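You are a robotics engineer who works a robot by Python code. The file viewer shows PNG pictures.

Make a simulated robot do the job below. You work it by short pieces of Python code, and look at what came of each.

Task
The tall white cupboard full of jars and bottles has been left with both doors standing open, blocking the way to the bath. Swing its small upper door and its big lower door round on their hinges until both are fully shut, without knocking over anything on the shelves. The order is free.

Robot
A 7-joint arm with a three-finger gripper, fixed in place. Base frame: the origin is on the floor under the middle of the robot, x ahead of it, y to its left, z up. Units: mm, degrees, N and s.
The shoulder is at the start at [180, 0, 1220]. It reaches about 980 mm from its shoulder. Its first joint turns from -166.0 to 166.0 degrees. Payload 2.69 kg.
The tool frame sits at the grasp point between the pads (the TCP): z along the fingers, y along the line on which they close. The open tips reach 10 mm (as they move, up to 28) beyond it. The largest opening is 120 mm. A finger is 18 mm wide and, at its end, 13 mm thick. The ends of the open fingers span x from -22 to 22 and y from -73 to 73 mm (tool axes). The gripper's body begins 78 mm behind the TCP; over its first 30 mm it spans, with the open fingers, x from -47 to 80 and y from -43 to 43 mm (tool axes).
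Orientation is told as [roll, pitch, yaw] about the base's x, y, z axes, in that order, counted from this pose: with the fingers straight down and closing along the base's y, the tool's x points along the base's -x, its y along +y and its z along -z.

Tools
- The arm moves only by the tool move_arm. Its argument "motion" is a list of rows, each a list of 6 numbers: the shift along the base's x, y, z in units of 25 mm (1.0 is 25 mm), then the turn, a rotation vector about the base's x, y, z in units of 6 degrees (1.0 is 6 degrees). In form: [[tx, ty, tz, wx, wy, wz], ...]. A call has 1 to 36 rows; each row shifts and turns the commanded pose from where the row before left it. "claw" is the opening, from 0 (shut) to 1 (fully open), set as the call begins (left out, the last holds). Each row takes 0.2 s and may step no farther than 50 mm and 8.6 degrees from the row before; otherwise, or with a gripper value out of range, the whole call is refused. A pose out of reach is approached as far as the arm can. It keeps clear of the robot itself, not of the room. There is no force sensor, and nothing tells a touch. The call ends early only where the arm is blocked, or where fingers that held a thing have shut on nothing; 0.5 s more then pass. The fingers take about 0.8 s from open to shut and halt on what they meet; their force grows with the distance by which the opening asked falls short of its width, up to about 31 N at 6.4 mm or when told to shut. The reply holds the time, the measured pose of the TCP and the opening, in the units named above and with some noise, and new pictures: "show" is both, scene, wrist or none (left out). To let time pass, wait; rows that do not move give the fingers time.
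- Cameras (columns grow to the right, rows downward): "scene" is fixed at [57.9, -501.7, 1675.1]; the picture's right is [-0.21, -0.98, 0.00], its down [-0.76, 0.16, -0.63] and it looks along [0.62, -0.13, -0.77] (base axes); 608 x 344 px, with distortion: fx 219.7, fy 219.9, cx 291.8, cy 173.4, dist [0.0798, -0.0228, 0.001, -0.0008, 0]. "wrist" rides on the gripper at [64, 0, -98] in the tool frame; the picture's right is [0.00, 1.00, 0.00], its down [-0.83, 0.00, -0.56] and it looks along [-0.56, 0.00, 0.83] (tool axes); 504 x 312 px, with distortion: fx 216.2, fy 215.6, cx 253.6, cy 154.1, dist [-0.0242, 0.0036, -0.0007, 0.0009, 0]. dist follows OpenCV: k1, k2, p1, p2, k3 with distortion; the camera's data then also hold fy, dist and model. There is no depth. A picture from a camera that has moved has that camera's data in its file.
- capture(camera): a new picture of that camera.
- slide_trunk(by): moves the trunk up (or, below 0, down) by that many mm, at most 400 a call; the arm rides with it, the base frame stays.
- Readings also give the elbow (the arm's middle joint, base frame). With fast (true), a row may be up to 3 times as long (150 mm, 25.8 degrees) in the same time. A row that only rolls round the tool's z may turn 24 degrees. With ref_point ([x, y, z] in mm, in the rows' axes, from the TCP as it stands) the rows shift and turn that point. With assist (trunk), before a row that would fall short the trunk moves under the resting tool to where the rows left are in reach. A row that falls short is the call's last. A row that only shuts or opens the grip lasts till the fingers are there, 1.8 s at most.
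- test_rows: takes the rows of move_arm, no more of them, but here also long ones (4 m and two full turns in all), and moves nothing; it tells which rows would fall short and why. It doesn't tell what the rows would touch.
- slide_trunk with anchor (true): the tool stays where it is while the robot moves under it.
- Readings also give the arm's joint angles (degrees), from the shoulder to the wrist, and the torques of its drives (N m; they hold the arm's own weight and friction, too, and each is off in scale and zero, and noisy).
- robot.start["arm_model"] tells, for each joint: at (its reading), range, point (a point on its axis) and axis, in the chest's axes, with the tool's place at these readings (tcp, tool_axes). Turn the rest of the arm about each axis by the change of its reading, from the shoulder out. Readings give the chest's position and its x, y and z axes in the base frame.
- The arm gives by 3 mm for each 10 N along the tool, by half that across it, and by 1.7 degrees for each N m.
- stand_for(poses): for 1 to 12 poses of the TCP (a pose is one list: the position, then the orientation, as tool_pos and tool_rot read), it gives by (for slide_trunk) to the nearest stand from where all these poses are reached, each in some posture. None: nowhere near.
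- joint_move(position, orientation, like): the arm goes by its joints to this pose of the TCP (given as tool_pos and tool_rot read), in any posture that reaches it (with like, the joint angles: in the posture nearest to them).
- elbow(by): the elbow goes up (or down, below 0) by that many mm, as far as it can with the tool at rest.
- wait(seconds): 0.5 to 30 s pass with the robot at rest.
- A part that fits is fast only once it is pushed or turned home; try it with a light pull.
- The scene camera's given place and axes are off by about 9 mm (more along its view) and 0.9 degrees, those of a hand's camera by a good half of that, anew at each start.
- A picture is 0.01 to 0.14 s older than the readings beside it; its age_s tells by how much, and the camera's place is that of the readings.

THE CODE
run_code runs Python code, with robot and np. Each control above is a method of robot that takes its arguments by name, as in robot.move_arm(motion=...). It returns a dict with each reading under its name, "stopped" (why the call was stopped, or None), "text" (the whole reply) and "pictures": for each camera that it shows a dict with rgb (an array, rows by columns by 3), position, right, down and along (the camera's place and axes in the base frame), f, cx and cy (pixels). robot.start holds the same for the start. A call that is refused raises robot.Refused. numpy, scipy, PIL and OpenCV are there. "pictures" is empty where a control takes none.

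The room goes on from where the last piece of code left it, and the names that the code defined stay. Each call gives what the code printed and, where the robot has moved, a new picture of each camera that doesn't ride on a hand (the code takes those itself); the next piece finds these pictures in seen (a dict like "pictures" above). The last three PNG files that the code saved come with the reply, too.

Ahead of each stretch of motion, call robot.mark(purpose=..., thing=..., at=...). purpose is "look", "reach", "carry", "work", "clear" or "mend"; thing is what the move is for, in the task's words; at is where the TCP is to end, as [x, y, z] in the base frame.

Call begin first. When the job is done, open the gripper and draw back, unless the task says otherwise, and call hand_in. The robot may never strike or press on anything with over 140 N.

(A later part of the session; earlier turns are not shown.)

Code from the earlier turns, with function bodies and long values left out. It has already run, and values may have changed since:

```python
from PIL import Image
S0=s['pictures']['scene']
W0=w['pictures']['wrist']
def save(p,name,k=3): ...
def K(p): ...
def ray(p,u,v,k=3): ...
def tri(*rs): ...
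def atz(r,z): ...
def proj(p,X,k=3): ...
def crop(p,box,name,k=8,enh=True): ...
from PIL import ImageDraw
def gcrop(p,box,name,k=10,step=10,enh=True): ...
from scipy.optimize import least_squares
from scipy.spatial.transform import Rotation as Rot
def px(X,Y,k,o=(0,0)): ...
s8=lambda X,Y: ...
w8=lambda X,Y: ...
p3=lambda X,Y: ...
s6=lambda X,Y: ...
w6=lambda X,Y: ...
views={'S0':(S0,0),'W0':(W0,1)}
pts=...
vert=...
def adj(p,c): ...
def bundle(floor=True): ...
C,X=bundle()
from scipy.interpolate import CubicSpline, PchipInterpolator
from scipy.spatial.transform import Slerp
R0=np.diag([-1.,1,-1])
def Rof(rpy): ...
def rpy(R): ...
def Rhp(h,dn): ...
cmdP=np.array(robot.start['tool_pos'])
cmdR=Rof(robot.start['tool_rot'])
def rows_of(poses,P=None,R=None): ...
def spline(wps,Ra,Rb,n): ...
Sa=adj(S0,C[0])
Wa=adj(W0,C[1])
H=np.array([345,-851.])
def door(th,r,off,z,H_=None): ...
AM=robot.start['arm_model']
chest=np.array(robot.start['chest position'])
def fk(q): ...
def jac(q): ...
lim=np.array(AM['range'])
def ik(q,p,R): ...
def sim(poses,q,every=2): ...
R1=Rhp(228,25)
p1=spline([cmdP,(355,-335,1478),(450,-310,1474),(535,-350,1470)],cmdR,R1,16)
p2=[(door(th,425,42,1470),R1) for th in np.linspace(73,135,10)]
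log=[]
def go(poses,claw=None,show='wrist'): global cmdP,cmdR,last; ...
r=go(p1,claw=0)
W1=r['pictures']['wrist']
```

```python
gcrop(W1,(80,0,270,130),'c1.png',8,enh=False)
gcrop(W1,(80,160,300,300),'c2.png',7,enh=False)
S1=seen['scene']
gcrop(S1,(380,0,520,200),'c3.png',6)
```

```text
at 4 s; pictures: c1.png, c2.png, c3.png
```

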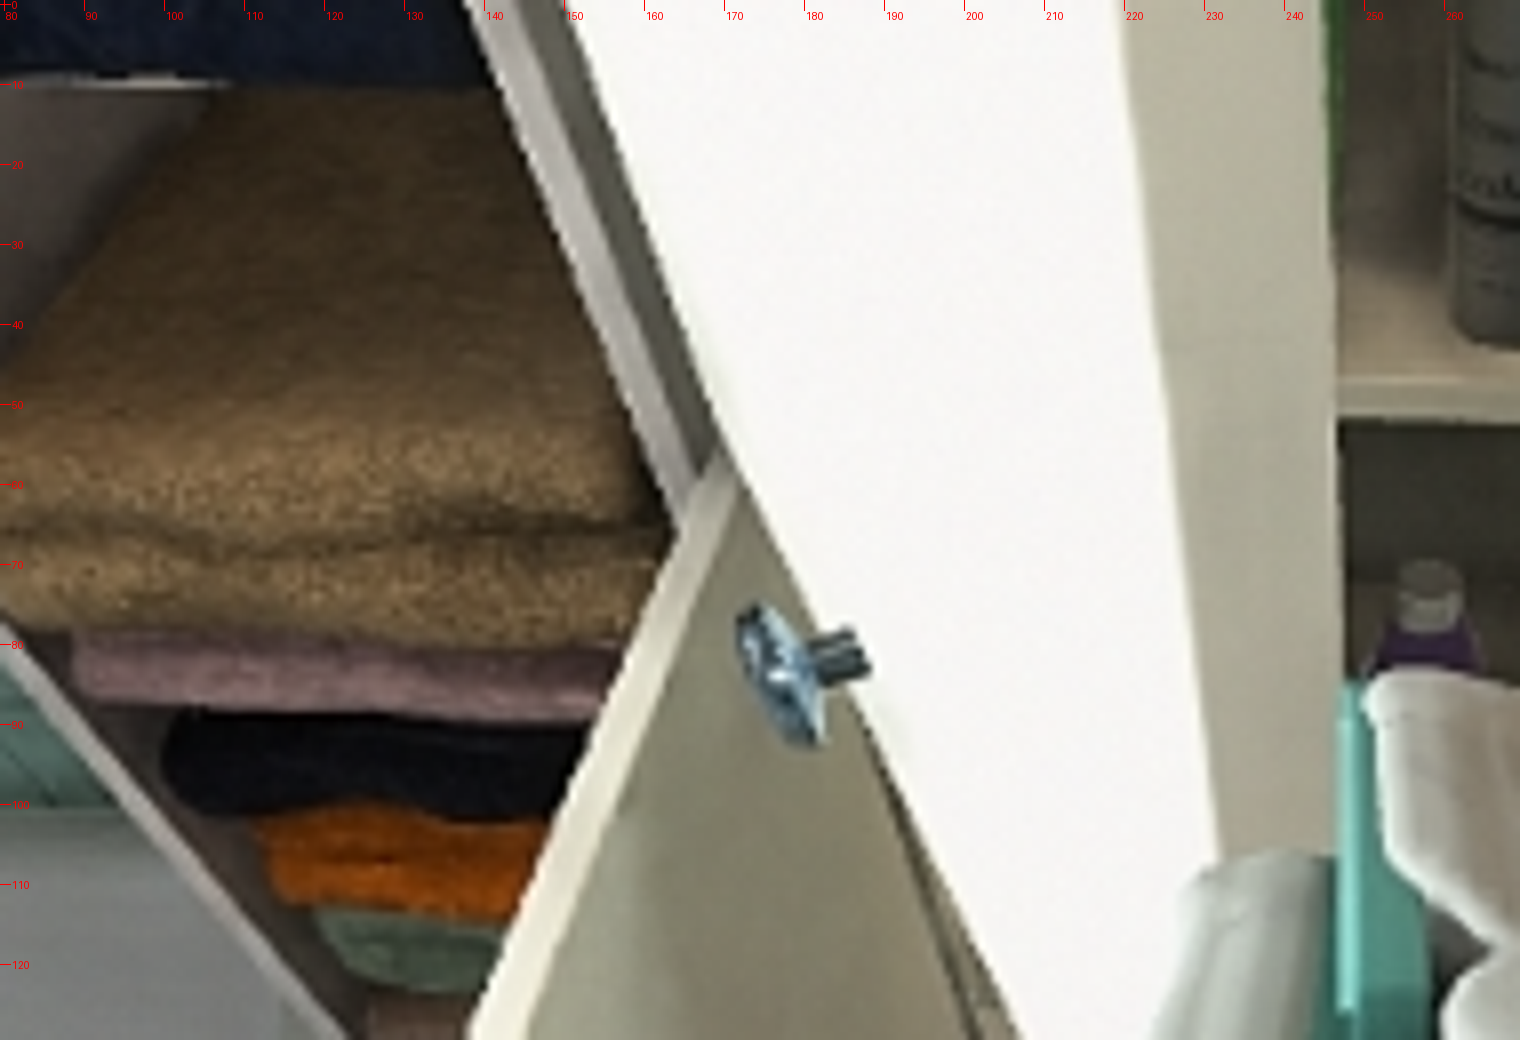

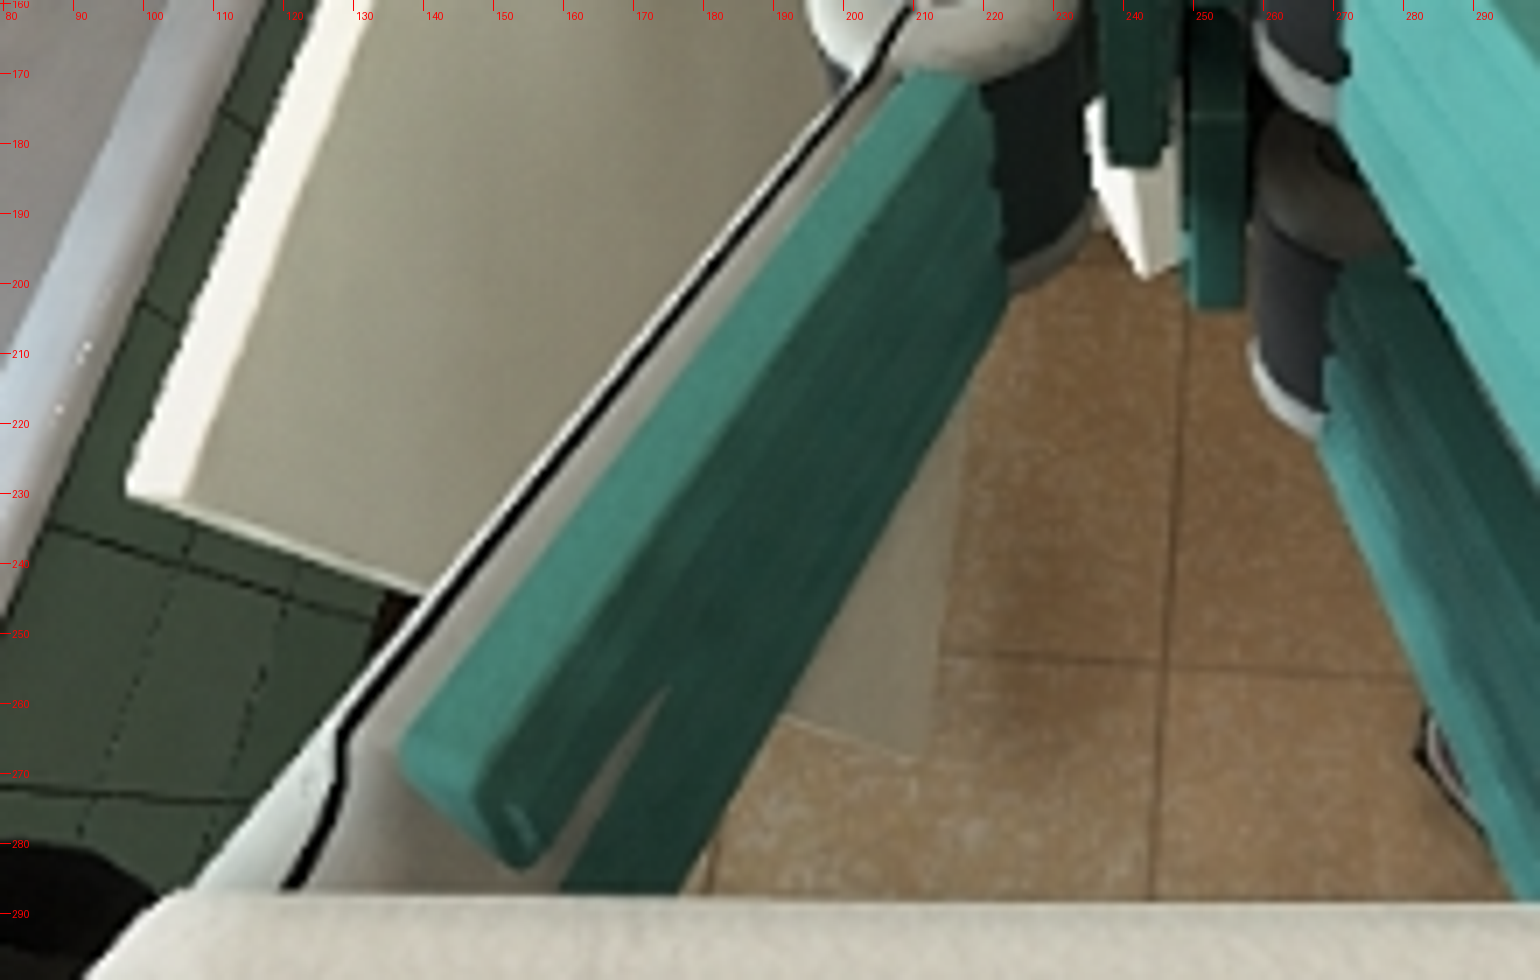

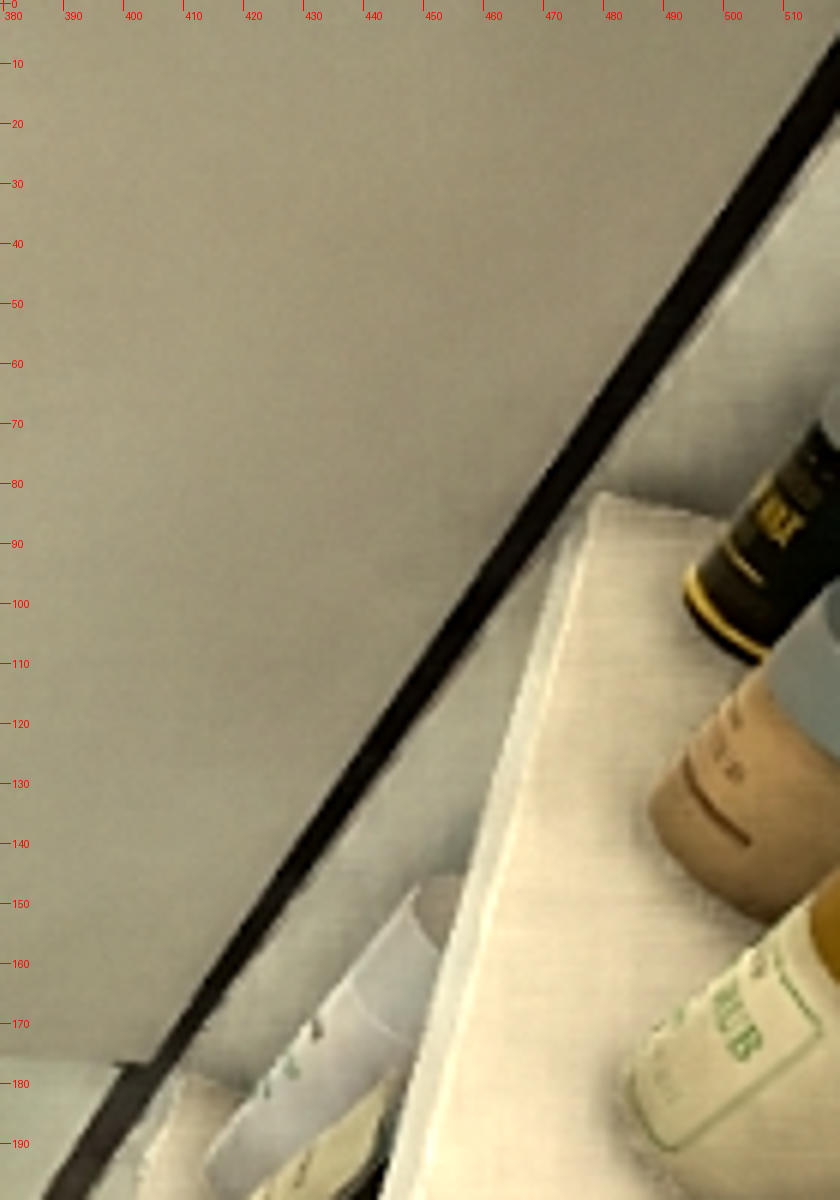

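```python
views['W1']=(W1,1)
a8=lambda X,Y:px(X,Y,8,(80,0)); a7=lambda X,Y:px(X,Y,7,(80,160)); b6=lambda X,Y:px(X,Y,6,(380,0))
pts['A'][1].append(('W1',a7(1165,666)))
pts['LF'][1].append(('W1',a7(926,762)))
pts['LHT']=(None,[('S0',b6(121,1065)),('W1',a8(748,455))])
vert+= [('UF','W1',a8(1322,5)),('UF','W1',a8(1343,640)),('LF','W1',a7(183,497)),('LF','W1',a7(425,590)),('LH','W1',a8(968,1035)),('LHT','W0',w6(5,524))]
C,X=bundle()
Sa=adj(S0,C[0]);Wa=adj(W0,C[1]);W1a=adj(W1,C[1])
def onvert(r,xy):
    o,d=r;t=((xy[:2]-o[:2])@d[:2])/(d[:2]@d[:2]);return o+t*d
LT=onvert(ray(W1a,*a7(183,497),k=1),X['LF']);print('lower top free inner',LT)
zt=LT[2]
print('outer',atz(ray(W1a,*a7(125,492),k=1),zt),'hinge outer',atz(ray(W1a,*a8(716,453),k=1),zt))
zu=X['UF'][2]
print('upper outer free',atz(ray(W1a,*a7(1145,279),k=1),zu),'outer hinge',atz(ray(W1a,*a8(722,440),k=1),zu),'inner hinge',atz(ray(Sa,*b6(146,1062),k=1),zu))
```

```text
cost 32.956693460218744 41
[[-0.72, 0.25, 0.28, 3.49, 8.03, 0.21], [-0.27, -0.16, 0.15, 4.78, 2.71, 8.77]]
A [ 500.1 -457.3    0.1] [2.8 3.4 2. ]
B [ 774.9 -177.8   -0.1] [3.6 4.2 2. ]
C [ 839.  -113.6   -0.1] [3.8 4.3 2. ]
D [1056.7 -451.    -0.2] [3.8 4.3 2. ]
E [1117.6 -390.8    0.1] [4.  4.4 2. ]
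F [497.  99.   0.] [3.8 4.4 2. ]
G [ 222.3 -729.8   -0.3] [2.9 3.5 2. ]
H [721.5  77.5 -47.3] [16.2 15.4 46.8]
label [ 888.7 -110.3  159.8] [22.3 11.1 44.1]
base [ 378.1 -245.2  227.7] [ 4.5  4.7 23.5]
drain [1070.1 -201.5  764.8] [34.4  9.8 32. ]
over [1161.7 -115.6  839.6] [51.4 17.2 39.6]
plug [1051.4   83.9  897.7] [65.8 39.2 52.7]
UF [ 482.6 -405.4 1183.1] [1.3 2.4 3.3]
LF [ 710.  -528.5   75.1] [ 3.1  3.3 11. ]
LH [ 356.2 -874.9  102.8] [ 1.9  4.8 12.5]
LHT [ 362.4 -887.3 1168.4] [1.7 4.4 2.7]
[-1.3  0.5  0.5  0.7  1.6  0.  -0.8 -0.5  0.4  1.6  0.9  1.9  0.1 -0.9
  0.4 -0.4 -0.3 -0.8  0.  -0.  -0.8 -0.2 -0.8 -0.3 -0.  -0.7 -0.5 -0.6
 -0.6 -0.1 -1.  -1.5 -0.7 -1.5  0.   0.9 -0.2  0.9 -0.1  0.  -0.1  0.3
 -0.2  0.3 -0.1 -0.8 -0.8 -0.6 -0.8  0.6 -0.3  0.7 -0.2 -0.2  0.2 -0.2
  0.1 -0.3  0.2 -0.3  0.1 -0.1  0.2 -0.1  0.2  0.1 -0.2  0.1 -0.1  0.2
 -0.1  0.2 -0.1  0.7  0.4  0.2  0.6 -0.9  0.8 -0.   0.8 -0.2  0.7  4.2
  0.6  2.   1.6  0.2  0.7  0.1 -0.4 -0.2  0.2  0.   0.1 -0.9  1.6 -0.8
 -0.3  0.2  0.3 -0.8 -0.9  1.3]
lower top free inner [ 709.7 -528.6 1176.7]
outer [ 720.2 -539.5 1176.7] hinge outer [ 375.3 -883.3 1176.7]
upper outer free [ 496.6 -410.9 1183.1] outer hinge [ 373.1 -878.8 1183.1] inner hinge [ 353.4 -888.2 1183.1]
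at 4 s; pictures: none, as the robot has not moved
```

```python
PAR={'hx':(365,50),'hy':(-880,50),'phi':(135.3,1),'W':(490,40),'t':(16,3),'a':(0,4),'b':(-12,8),'zb':(80,50),'zt':(1178,40),'gap':(4,1.5),
     'u0':(76,10),'l0':(45,10),'ts':(16,3),'cg':(1.5,1.),'L':(25,10),'zs1':(1170,100),'zs0':(1480,100),'sb':(10,10),'tx':(500,30),'ty':(-457,30),'T':(392,10),'T2':(90,10)}
def D(P,ang,r,o,z): # r along the door from its hinge-side edge, o outward from its inner face
    return door(P[ang] if isinstance(ang,str) else ang,r+P['a'],o+P['b'],z,np.array([P['hx'],P['hy']]))
def Cb(P,r,o,z): return D(P,'phi',r,o-P['cg'],z)
def Tl(P,i,j,k=0): return door(P['phi'],i*P['T'],j*P['T']+k*P['T2'],0,np.array([P['tx'],P['ty']]))
OBS=[]
def pt(v,uv,f,s=.5): OBS.append(('p',v,uv,f,s))
def ln(v,uv,f,g,s=.5): OBS.append(('l',v,uv,(f,g),s))
def vl(v,uv,f,s=.5): ln(v,uv,f,lambda P:f(P)+[0,0,100],s)
for n,ij in dict(A=(0,0),B=(0,1),C=(0,1,1),D=(-1,1),E=(-1,1,1),F=(1,1),G=(0,-1)).items():
    for v,uv in pts[n][1]: pt(v,uv,lambda P,ij=ij:Tl(P,*ij),.6)
zu_=lambda P:P['zt']+P['gap']
UF=lambda P:D(P,'u0',P['W'],0,zu_(P));UFo=lambda P:D(P,'u0',P['W'],P['t'],zu_(P));UH=lambda P:D(P,'u0',0,0,zu_(P));UHo=lambda P:D(P,'u0',0,P['t'],zu_(P))
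LF=lambda P:D(P,'l0',P['W'],0,P['zb']);LH=lambda P:D(P,'l0',0,0,P['zb'])
for n,f in dict(UF=UF,LF=LF,LH=LH).items():
    for v,uv in pts[n][1]: pt(v,uv,f,1 if n=='LH' else .5)
    for m,v,uv in vert:
        if m==n: vl(v,uv,f)
pt('W1',a7(183,497),lambda P:D(P,'l0',P['W'],0,P['zt']));pt('W1',a7(125,492),lambda P:D(P,'l0',P['W'],P['t'],P['zt']))
pt('W1',a7(1145,279),UFo);vl('W1',a8(1117,5),UFo);vl('W1',a8(1220,850),UFo)
vl('W1',a8(560,5),UHo);vl('W1',a8(708,400),UHo);ln('W1',a8(1022,1035),UHo,UFo)
pt('S0',b6(146,1062),UH);vl('S0',b6(835,40),UH)
ln('W1',a8(467,1035),lambda P:D(P,'l0',0,P['t'],P['zt']),lambda P:D(P,'l0',100,P['t'],P['zt']))
pt('W1',a8(716,453),lambda P:D(P,'l0',0,P['t'],P['zt']),1)
ln('W0',w6(220,592),UH,UF)
# far side panel front edge
vl('W1',p3(1064,3),lambda P:Cb(P,P['W']-P['ts'],0,0),.7);vl('W1',p3(1086,3),lambda P:Cb(P,P['W'],0,0),1);vl('W1',p3(918,440),lambda P:Cb(P,P['W'],0,0),1)
# shelf edges
sh=lambda z:(lambda P:Cb(P,P['ts'],-P['sb'],P[z]),lambda P:Cb(P,300,-P['sb'],P[z]))
pt('S0',b6(598,492),sh('zs0')[0],.7);ln('S0',b6(415,1190),*sh('zs0'),.7)
pt('S0',b6(183,1075),sh('zs1')[0],1);ln('S0',p3(1050,1030),*sh('zs1'),1)
ln('W1',a8(1400,380),*sh('zs1'),.7);ln('W1',p3(1000,153),*sh('zs1'),.7)
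def fit(verbose=True):
    global P_,V_
    ks=list(PAR);m=np.array([PAR[k][0] for k in ks],float);sg=np.array([PAR[k][1] for k in ks],float)
    wv=[v for v in views if views[v][1]==1]
    sig=np.r_[sg,[.55]*3,5,5,8,[.33]*3,3,3,4.5,np.tile([.12]*3+[.7]*3,len(wv))]
    def un(x):
        y=x*sig;P=dict(zip(ks,m+y[:len(ks)]));y=y[len(ks):];V={}
        for v,(p,i) in views.items():
            c=y[6*i:6*i+6].copy()
            if i==1: j=12+6*wv.index(v);c+=y[j:j+6]
            V[v]=adj(p,c)
        return P,V,y
    und={}
    for j,(k,v,uv,f,s) in enumerate(OBS):
        p=views[v][0];d=ray(p,*uv,k=1)[1];und[j]=np.linalg.solve(np.stack([p['right'],p['down'],p['along']],1),d)
    def res(x):
        P,V,_=un(x);r=[]
        for j,(k,v,uv,f,s) in enumerate(OBS):
            p=V[v];R=np.stack([p['right'],p['down'],p['along']],1);d=und[j]/und[j][2]
            if k=='p':
                c=np.linalg.solve(R,f(P)-p['position']);r+=list((c[:2]/c[2]-d[:2])*217/s)
            else:
                n=np.cross(*[np.linalg.solve(R,g(P)-p['position']) for g in f]);r.append(n@d/np.hypot(*n[:2])*217/s)
        return np.r_[r,x]
    s=least_squares(res,np.zeros(len(sig)),loss='soft_l1',f_scale=2)
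    P_,V_,y=un(s.x);cov=np.linalg.inv(s.jac.T@s.jac);sd=np.sqrt(np.diag(cov))*sig
    global CW,CS;CS=y[:6];CW=y[6:12]
    print('cost',round(s.cost,1),{k:(round(float(P_[k]),1),round(float(sd[i]),1)) for i,k in enumerate(ks)});print(np.round(y[:12],2).tolist())
    if verbose: print(s.fun[:-len(sig)])
    smp=np.random.multivariate_normal(s.x,cov,100);q=np.array([(lambda P:D(P,'phi',P['W']-50,P['t'],0))(un(z)[0]) for z in smp])@[.7,.714,0];print('shut plane',q.mean(),q.std())
fit()
def overlay(p,name,u,l,k=3):
    P=P_;im=Image.fromarray(p['rgb']);im=im.resize((im.width*k,im.height*k),Image.LANCZOS);d=ImageDraw.Draw(im)
    def seg(A,B,c):
        Xs=np.linspace(A,B,40);cc=(Xs-p['position']);ok=(cc@p['along'])/np.linalg.norm(cc,axis=1)>.52
        if ok.sum():
            for x,y in proj(p,Xs[ok],k): d.ellipse([x-1,y-1,x+1,y+1],fill=c)
    for ang,z0,z1,c in((u,zu_(P),1800,'red'),(l,P['zb'],P['zt'],'blue')):
        for o in(0,P['t']):
            q=[D(P,ang,0,o,z0),D(P,ang,P['W'],o,z0),D(P,ang,P['W'],o,z1),D(P,ang,0,o,z1)]
            for i in range(4): seg(q[i],q[(i+1)%4],c)
    im.save(name)
overlay(V_['W1'],'o1.png','u0','l0')
def ondoor(r,ang,off):
    P=P_;A=D(P,ang,0,off,0);e=D(P,ang,1,off,0)-A;n=D(P,ang,0,off+1,0)-A;o,d=r;Xx=o+d*((A-o)@n)/(d@n);return round((Xx-A)@e,1),Xx
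print('knob',ondoor(ray(V_['W1'],*a8(860,652),k=1),'u0',P_['t']))
print(UF(P_),UFo(P_),LF(P_))
gcrop(S1,(110,20,200,100),'c3.png',12)
Rn=Rof(last['tool_rot']);pn=np.array(last['tool_pos'])
for L in(10,20,28): print(L,proj(V_['S0'],[pn+Rn@[x,0,L] for x in(-22,22)],1).ravel(),proj(V_['W1'],[pn+Rn@[x,0,L] for x in(9,22)],1).ravel())
```

```text
cost 21.0 {'hx': (369.6, 2.9), 'hy': (-891.8, 5.8), 'phi': (135.2, 0.2), 'W': (499.1, 4.0), 't': (15.5, 0.4), 'a': (-0.3, 2.0), 'b': (-15.3, 1.2), 'zb': (76.0, 12.2), 'zt': (1178.8, 2.8), 'gap': (5.1, 1.4), 'u0': (75.1, 0.2), 'l0': (45.1, 0.2), 'ts': (16.1, 1.7), 'cg': (1.4, 1.0), 'L': (25.0, 10.0), 'zs1': (1190.5, 3.1), 'zs0': (1461.5, 3.2), 'sb': (5.3, 2.5), 'tx': (499.4, 3.2), 'ty': (-454.3, 3.8), 'T': (392.1, 1.5), 'T2': (89.7, 3.2)}
[-0.77, 0.14, 0.18, 4.65, 6.08, 0.91, -0.26, -0.11, 0.13, 4.1, 3.07, 5.77]
[-1.1  0.6  0.5 -0.4  0.1  0.1 -0.6 -0.4 -0.3 -0.  -0.3 -0.5 -0.3 -0.4
  0.1 -0.7 -0.9 -1.6  0.6 -0.1  0.9 -0.3 -0.1 -0.3 -0.1  0.6  0.1 -0.6
 -0.8 -0.2  0.8  0.6  0.1  0.4 -0.1  0.2  0.  -0.3  0.3 -0.6  0.3  0.2
  1.  -0.2  0.5  0.1 -0.5 -0.  -1.4  1.8  0.8  1.4  0.7 -0.8  0.3  1.
  0.1  0.  -0.4  0.3  0.3  0.5 -0.2  0.4 -1.   0.5  0.1  0.2  0.4  0.6
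  0.2  0.3 -2.4  0.   0.2  0.5 -0.5 -0.2  0.1  0.3  0.1 -0.6 -0.2 -1.
  0.6]
shut plane -374.93600384852164 4.322656328018635
knob (np.float64(226.1), array([ 427.7, -673.6, 1248.1]))
[ 482.8 -405.8 1183.8] [ 497.8 -409.8 1183.8] [ 711.  -527.9   76. ]
10 [161.9  71.6 158.5  52. ] [243.1 120.2 242.5  96.6]
20 [166.3  74.9 163.3  55.7] [243.8 112.7 243.2  90.4]
28 [169.8  77.6 167.1  58.7] [244.3 107.4 243.8  86. ]
at 4 s; pictures: o1.png, c3.png
```

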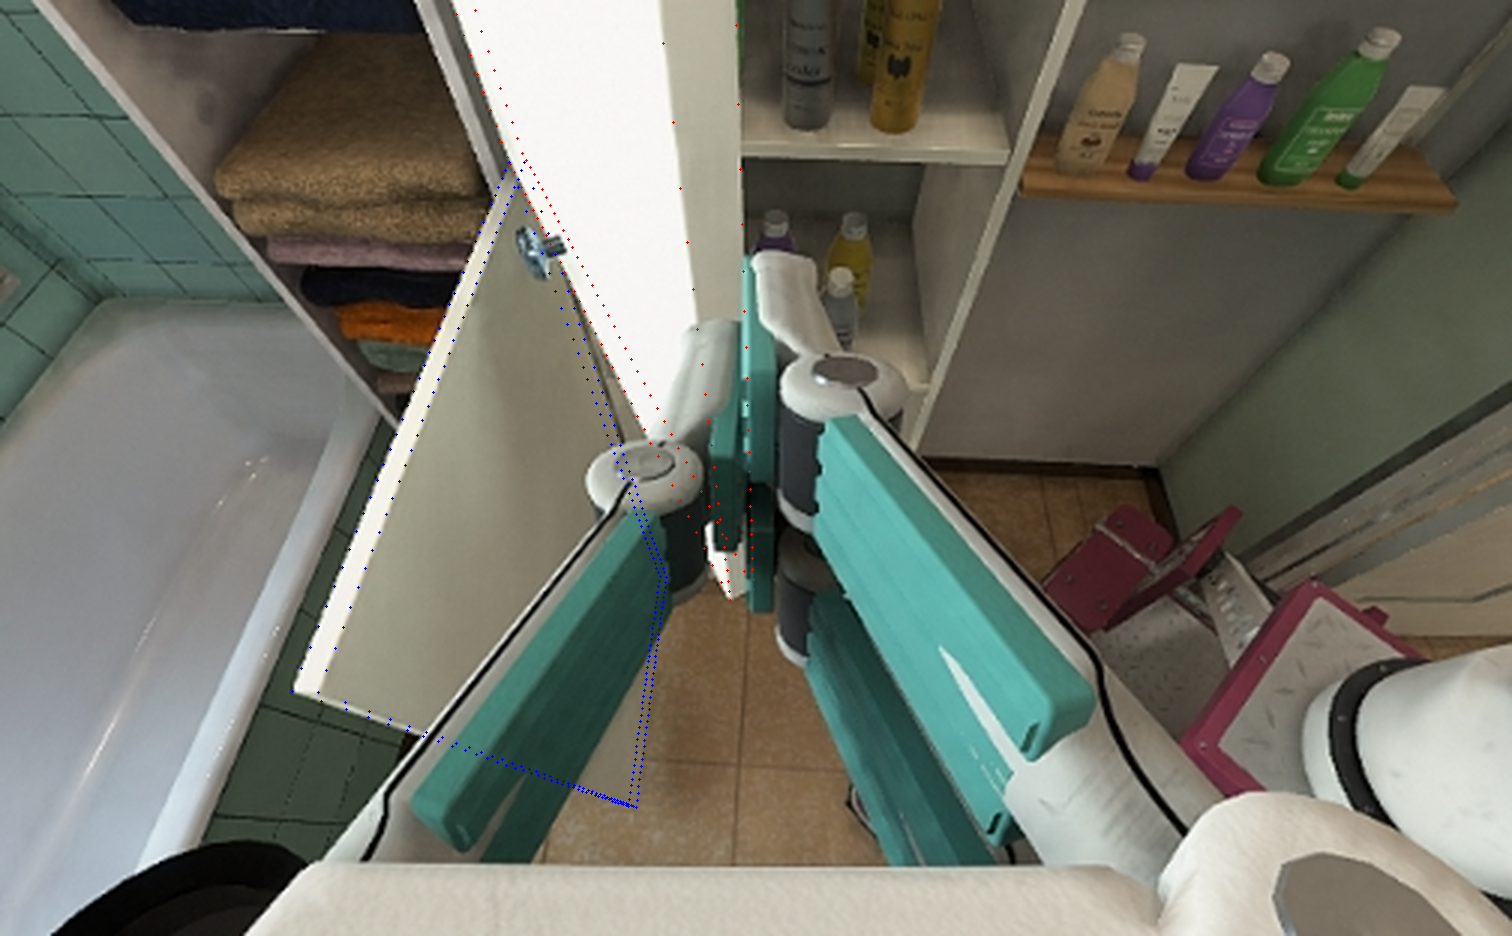

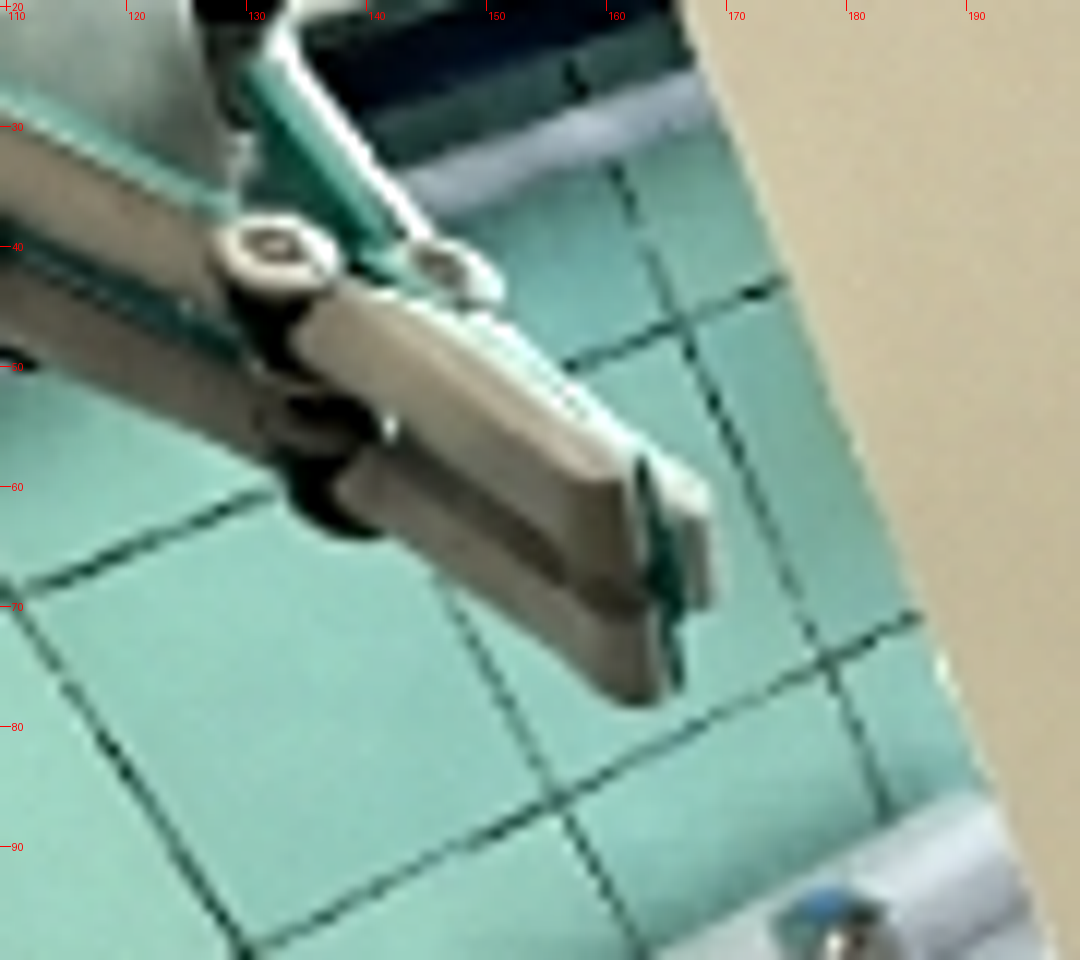

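```python
H=np.array([P_['hx'],P_['hy']])
TIP=np.array([[x,y,24] for x in(-22,22) for y in(0,12)]+[[x,-12,24] for x in(-9,9)])
def push(th,r,z,R,extra=0):
    n=door(th,0,1,0)-door(th,0,0,0);lead=-(TIP@R.T@n).min()
    return door(th,r,P_['b']+P_['t']+lead+extra,z),R
def timed(wps,speeds):
    Pw=np.array([w[0] for w in wps]);d=np.r_[0,np.cumsum(np.linalg.norm(np.diff(Pw,axis=0),axis=1))]
    cs=CubicSpline(d,Pw,bc_type='natural');sl=Slerp(d,Rot.from_matrix([w[1] for w in wps]))
    s=np.linspace(0,d[-1],1000);v=np.interp(s,d,speeds);t=np.r_[0,np.cumsum(np.diff(s)/v[1:])]
    n=max(1,int(np.ceil(t[-1]/.2)));u=np.minimum(np.interp(np.arange(1,n+1)/n*t[-1],t,s),d[-1])
    return [(cs(a),sl(a).as_matrix()) for a in u]
zU=1430
ths=[75,82,90,98,106,114,121,127,132.5]
wps=[(cmdP,cmdR),(np.array([555,-405,1448.]),R1),(np.array([549,-455,1433.]),R1)]+[push(t,450,zU,R1) for t in ths]
p2=timed(wps,[80,140,110,60,100,115,115,115,100,80,60,35])
print(len(p2),robot.test_rows(motion=rows_of(p2))['text'])
sim(p2,last['joint angles']);
```

```text
34 every row is in reach
1 [ 548.4 -381.6 1456.6] q [ 28.  26.   7.  70. -65. 106. -75.] el [ 366.  -94. 1554.] wr [ 691. -223. 1556.] 0.0
3 [ 557.7 -432.7 1439.4] q [ 31.  32.   6.  64. -66. 102. -78.] el [ 386. -120. 1533.] wr [ 700. -274. 1539.] 0.0
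5 [ 535.3 -462.  1431. ] q [ 34.  31.   5.  67. -66.  98. -78.] el [ 375. -129. 1537.] wr [ 678. -303. 1530.] 0.0
7 [ 505.7 -463.1 1429.9] q [ 36.  26.   5.  74. -66.  95. -76.] el [ 351. -122. 1553.] wr [ 649. -305. 1529.] 0.0
9 [ 477.6 -455.8 1429.9] q [ 37.  22.   5.  81. -65.  93. -75.] el [ 328. -109. 1568.] wr [ 620. -297. 1529.] 0.0
11 [ 441.6 -446.  1430. ] q [ 39.  17.   4.  88. -65.  90. -73.] el [ 299.  -92. 1583.] wr [ 584. -288. 1529.] 0.0
13 [ 398.7 -441.8 1430. ] q [ 41.  11.   3.  96. -65.  87. -72.] el [ 269.  -74. 1596.] wr [ 542. -283. 1529.] 0.0
15 [ 353.8 -441.1 1430. ] q [ 43.   6.   2. 102. -66.  83. -73.] el [ 241.  -56. 1604.] wr [ 497. -283. 1529.] 0.0
17 [ 309.2 -444.7 1430. ] q [ 46.   2.  -0. 107. -67.  78. -74.] el [ 217.  -39. 1609.] wr [ 452. -286. 1529.] 0.0
19 [ 265.2 -452.9 1430. ] q [ 49.  -1.  -3. 111. -69.  73. -76.] el [ 199.  -26. 1612.] wr [ 408. -294. 1529.] 0.0
21 [ 225.1 -464.3 1430. ] q [ 52.  -3.  -6. 113. -71.  68. -77.] el [ 188.  -17. 1613.] wr [ 368. -306. 1529.] 0.0
23 [ 190.2 -477.8 1430. ] q [ 54.  -4.  -9. 114. -72.  63. -79.] el [ 182.  -15. 1613.] wr [ 333. -319. 1529.] 0.0
25 [ 160.9 -491.8 1430. ] q [ 57.  -4. -12. 114. -73.  58. -81.] el [ 181.  -16. 1613.] wr [ 304. -333. 1529.] 0.0
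27 [ 136.6 -505.4 1430. ] q [ 59.  -3. -15. 113. -74.  54. -83.] el [ 181.  -21. 1612.] wr [ 279. -347. 1529.] 0.0
29 [ 117.  -518.1 1430. ] q [ 61.  -2. -17. 112. -74.  51. -84.] el [ 183.  -28. 1612.] wr [ 260. -360. 1529.] 0.0
31 [ 101.6 -529.2 1430. ] q [ 62.  -1. -18. 110. -74.  48. -85.] el [ 185.  -36. 1611.] wr [ 244. -371. 1529.] 0.0
33 [  89.4 -538.3 1430. ] q [ 63.   1. -19. 109. -74.  46. -86.] el [ 187.  -42. 1611.] wr [ 232. -380. 1529.] 0.0
at 4 s; pictures: scene
```

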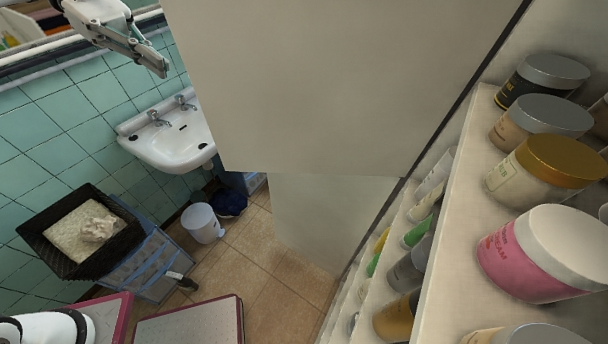

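```python
pre=push(75,450,zU,R1,extra=8)
pa=timed(wps[:3]+[pre],[80,140,110,50])
robot.mark(purpose='reach',thing='small upper door',at=[float(v) for v in pre[0]])
r=go(pa);W2=r['pictures']['wrist'];save(W2,'w2.png')
if r['stopped'] is None:
    pb=timed([pre]+[push(t,450,zU,R1) for t in ths[1:]],[45,100,115,115,115,100,80,60,35])
    robot.mark(purpose='work',thing='small upper door',at=[float(v) for v in pb[-1][0]])
    r=go(pb);W3=r['pictures']['wrist'];save(W3,'w3.png')
```

```text
time: 6.3
tool_pos: [519.5, -464.1, 1429.9]
tool_rot: [-0.2, 65.2, 47.8]
gripper_width: 0.0
joint angles: [36.2, 28.4, 6.3, 70.6, -66.6, 96.8, -76.8]
joint torques: [-0.11, -24.41, 0.78, -9.78, -1.45, 0.52, -0.13]
elbow: [364.6, -126.6, 1545.9]
joints allow a turn about the tool's z of: [250.0, -90.0]
trunk travel left (down, up): [-516.0, 70.0]
chest position: [179.9, -1.0, 1218.8]
chest axes: [[1.0, 0.0, -0.0005], [0.0, 1.0, 0.0004], [0.0005, -0.0004, 1.0]]
stopped None
err [ 1.6  1.6 -0.1]
time: 12.8
tool_pos: [89.4, -535.9, 1430.3]
tool_rot: [-0.2, 65.2, 47.8]
gripper_width: 0.0
joint angles: [61.0, 0.2, -21.3, 109.3, -73.9, 46.1, -86.1]
joint torques: [0.22, -12.64, 0.76, -10.92, -1.16, 0.19, -0.04]
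elbow: [183.4, -41.8, 1609.3]
joints allow a turn about the tool's z of: [250.0, -80.0]
trunk travel left (down, up): [-516.0, 70.0]
chest position: [179.5, -0.9, 1218.9]
chest axes: [[1.0, 0.0, -0.0001], [0.0, 1.0, 0.0004], [0.0001, -0.0004, 1.0]]
stopped None
err [0.  2.4 0.3]
at 13 s; pictures: scene, w2.png, w3.png
```

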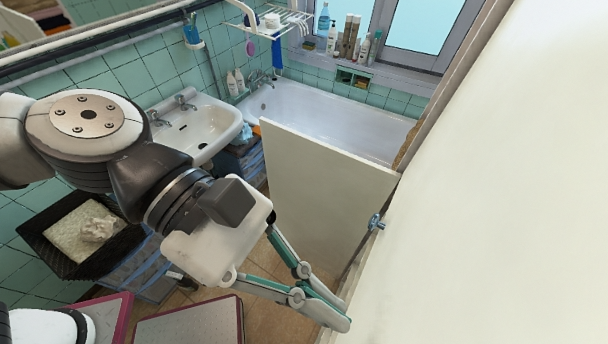

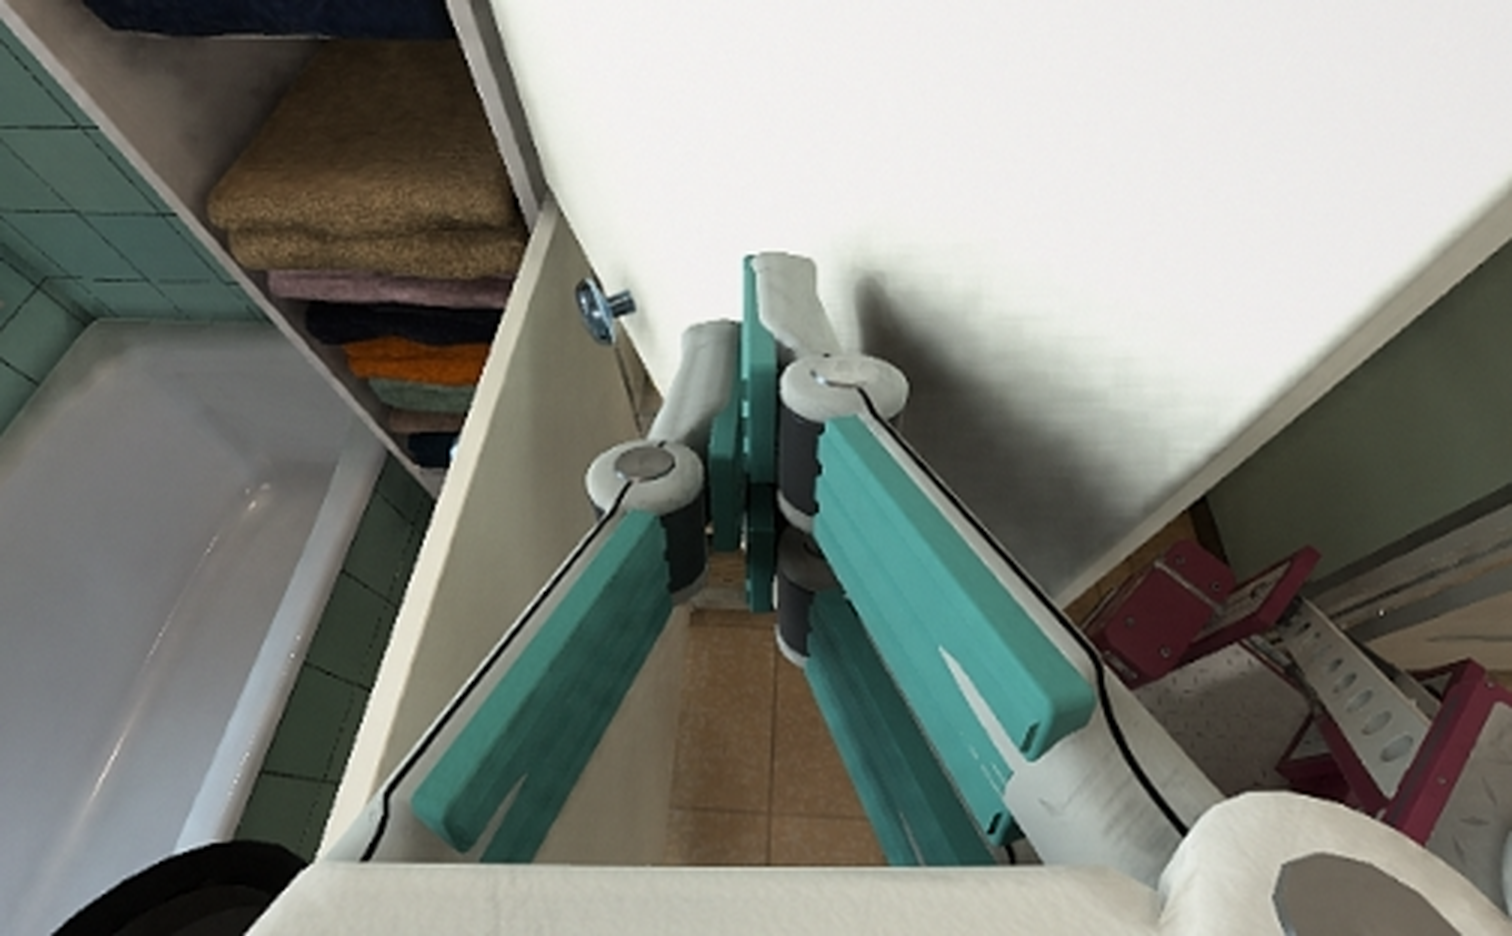

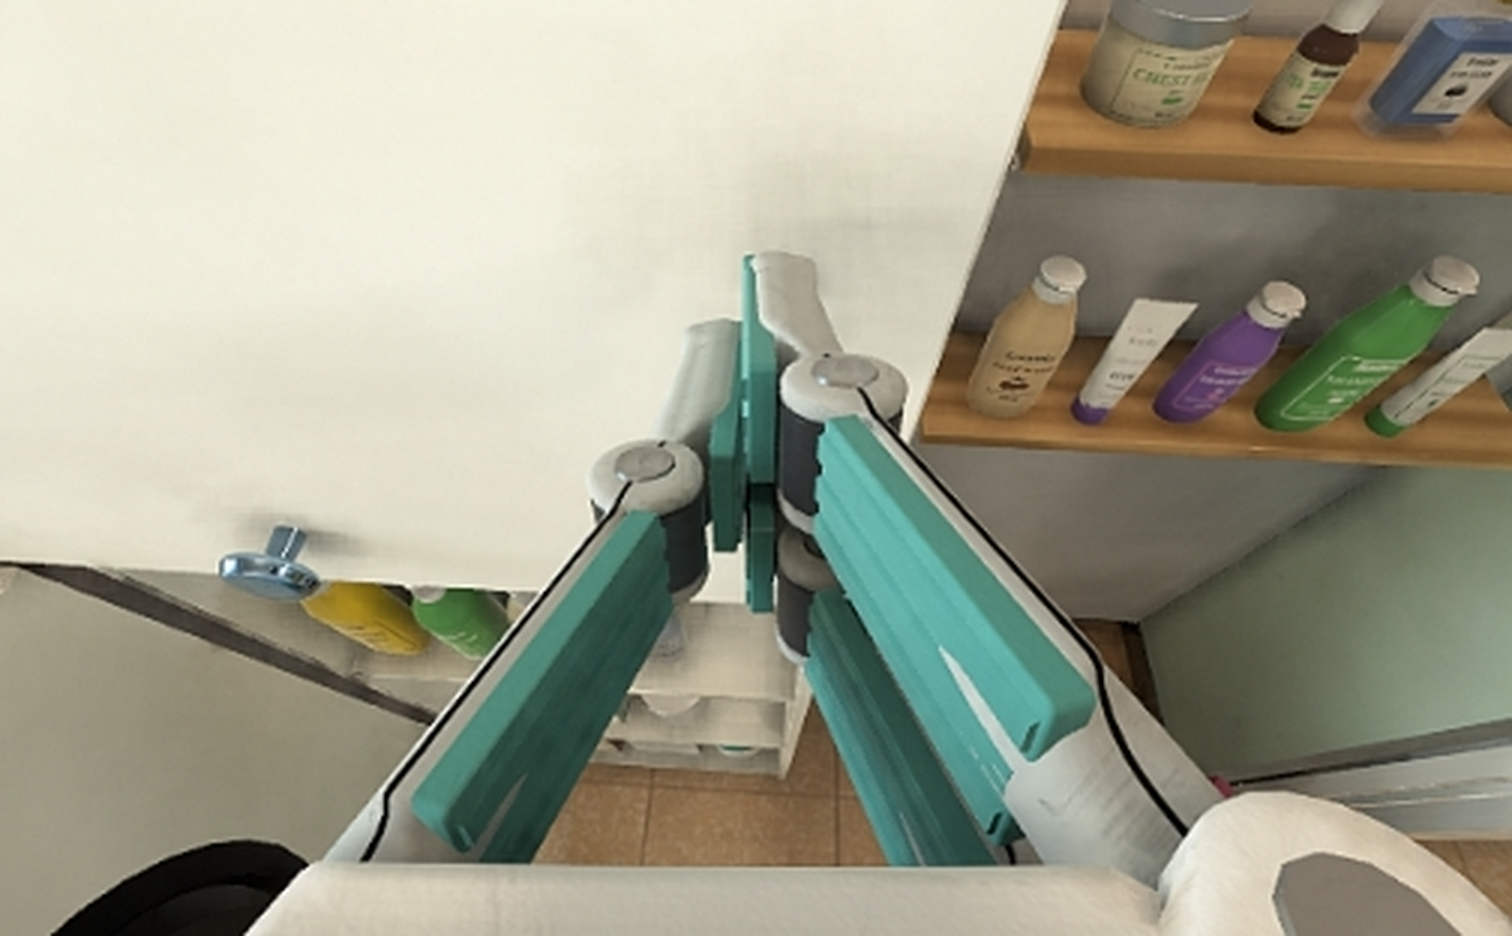

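```python
S3=seen['scene']
gcrop(S3,(320,130,440,344),'c1.png',6)
gcrop(S3,(240,0,540,200),'c2.png',5)
overlay(adj(W3,CW),'o1.png',132.5,'l0')
W3a=adj(W3,CW)
for uv in [(1058,2),(915,425)]:
    o,d=ray(W3a,*uv);d=d[:2]/np.linalg.norm(d[:2]);oo=o[:2]-H;b=oo@d;disc=b*b-oo@oo+P_['W']**2
    print([np.degrees(np.arctan2(*(oo+d*t)[::-1])) for t in(-b+np.sqrt(disc),)])
for uv in [(740,603),(450,586),(150,570)]:
    x=atz(ray(W3a,*uv),zu_(P_))[:2]-H;print(np.linalg.norm(x),np.degrees(np.arctan2(x[1],x[0])))
print(tri(ray(V_['W1'],*a8(860,652),k=1),ray(adj(W2,CW),631,299)),ondoor(ray(adj(W2,CW),631,299),'u0',P_['t']))
for a in(132.5,135.2):print(a,ondoor(ray(W3a,290,529),a,P_['t']))
```

```text
[np.float64(135.89082579402947)]
[np.float64(135.62590916428016)]
438.7565242859428 135.37714244296924
277.8686897084427 135.7605255636621
102.21081746454011 136.5752999097227
(array([ 430.6, -667.2, 1253.3]), [0.5, 0.5]) (np.float64(225.8), array([ 427.6, -673.9, 1245.9]))
132.5 (np.float64(259.3), array([ 194.8, -700.8, 1286.5]))
135.2 (np.float64(235.4), array([ 202.9, -726.1, 1258.3]))
at 13 s; pictures: c1.png, c2.png, o1.png
```

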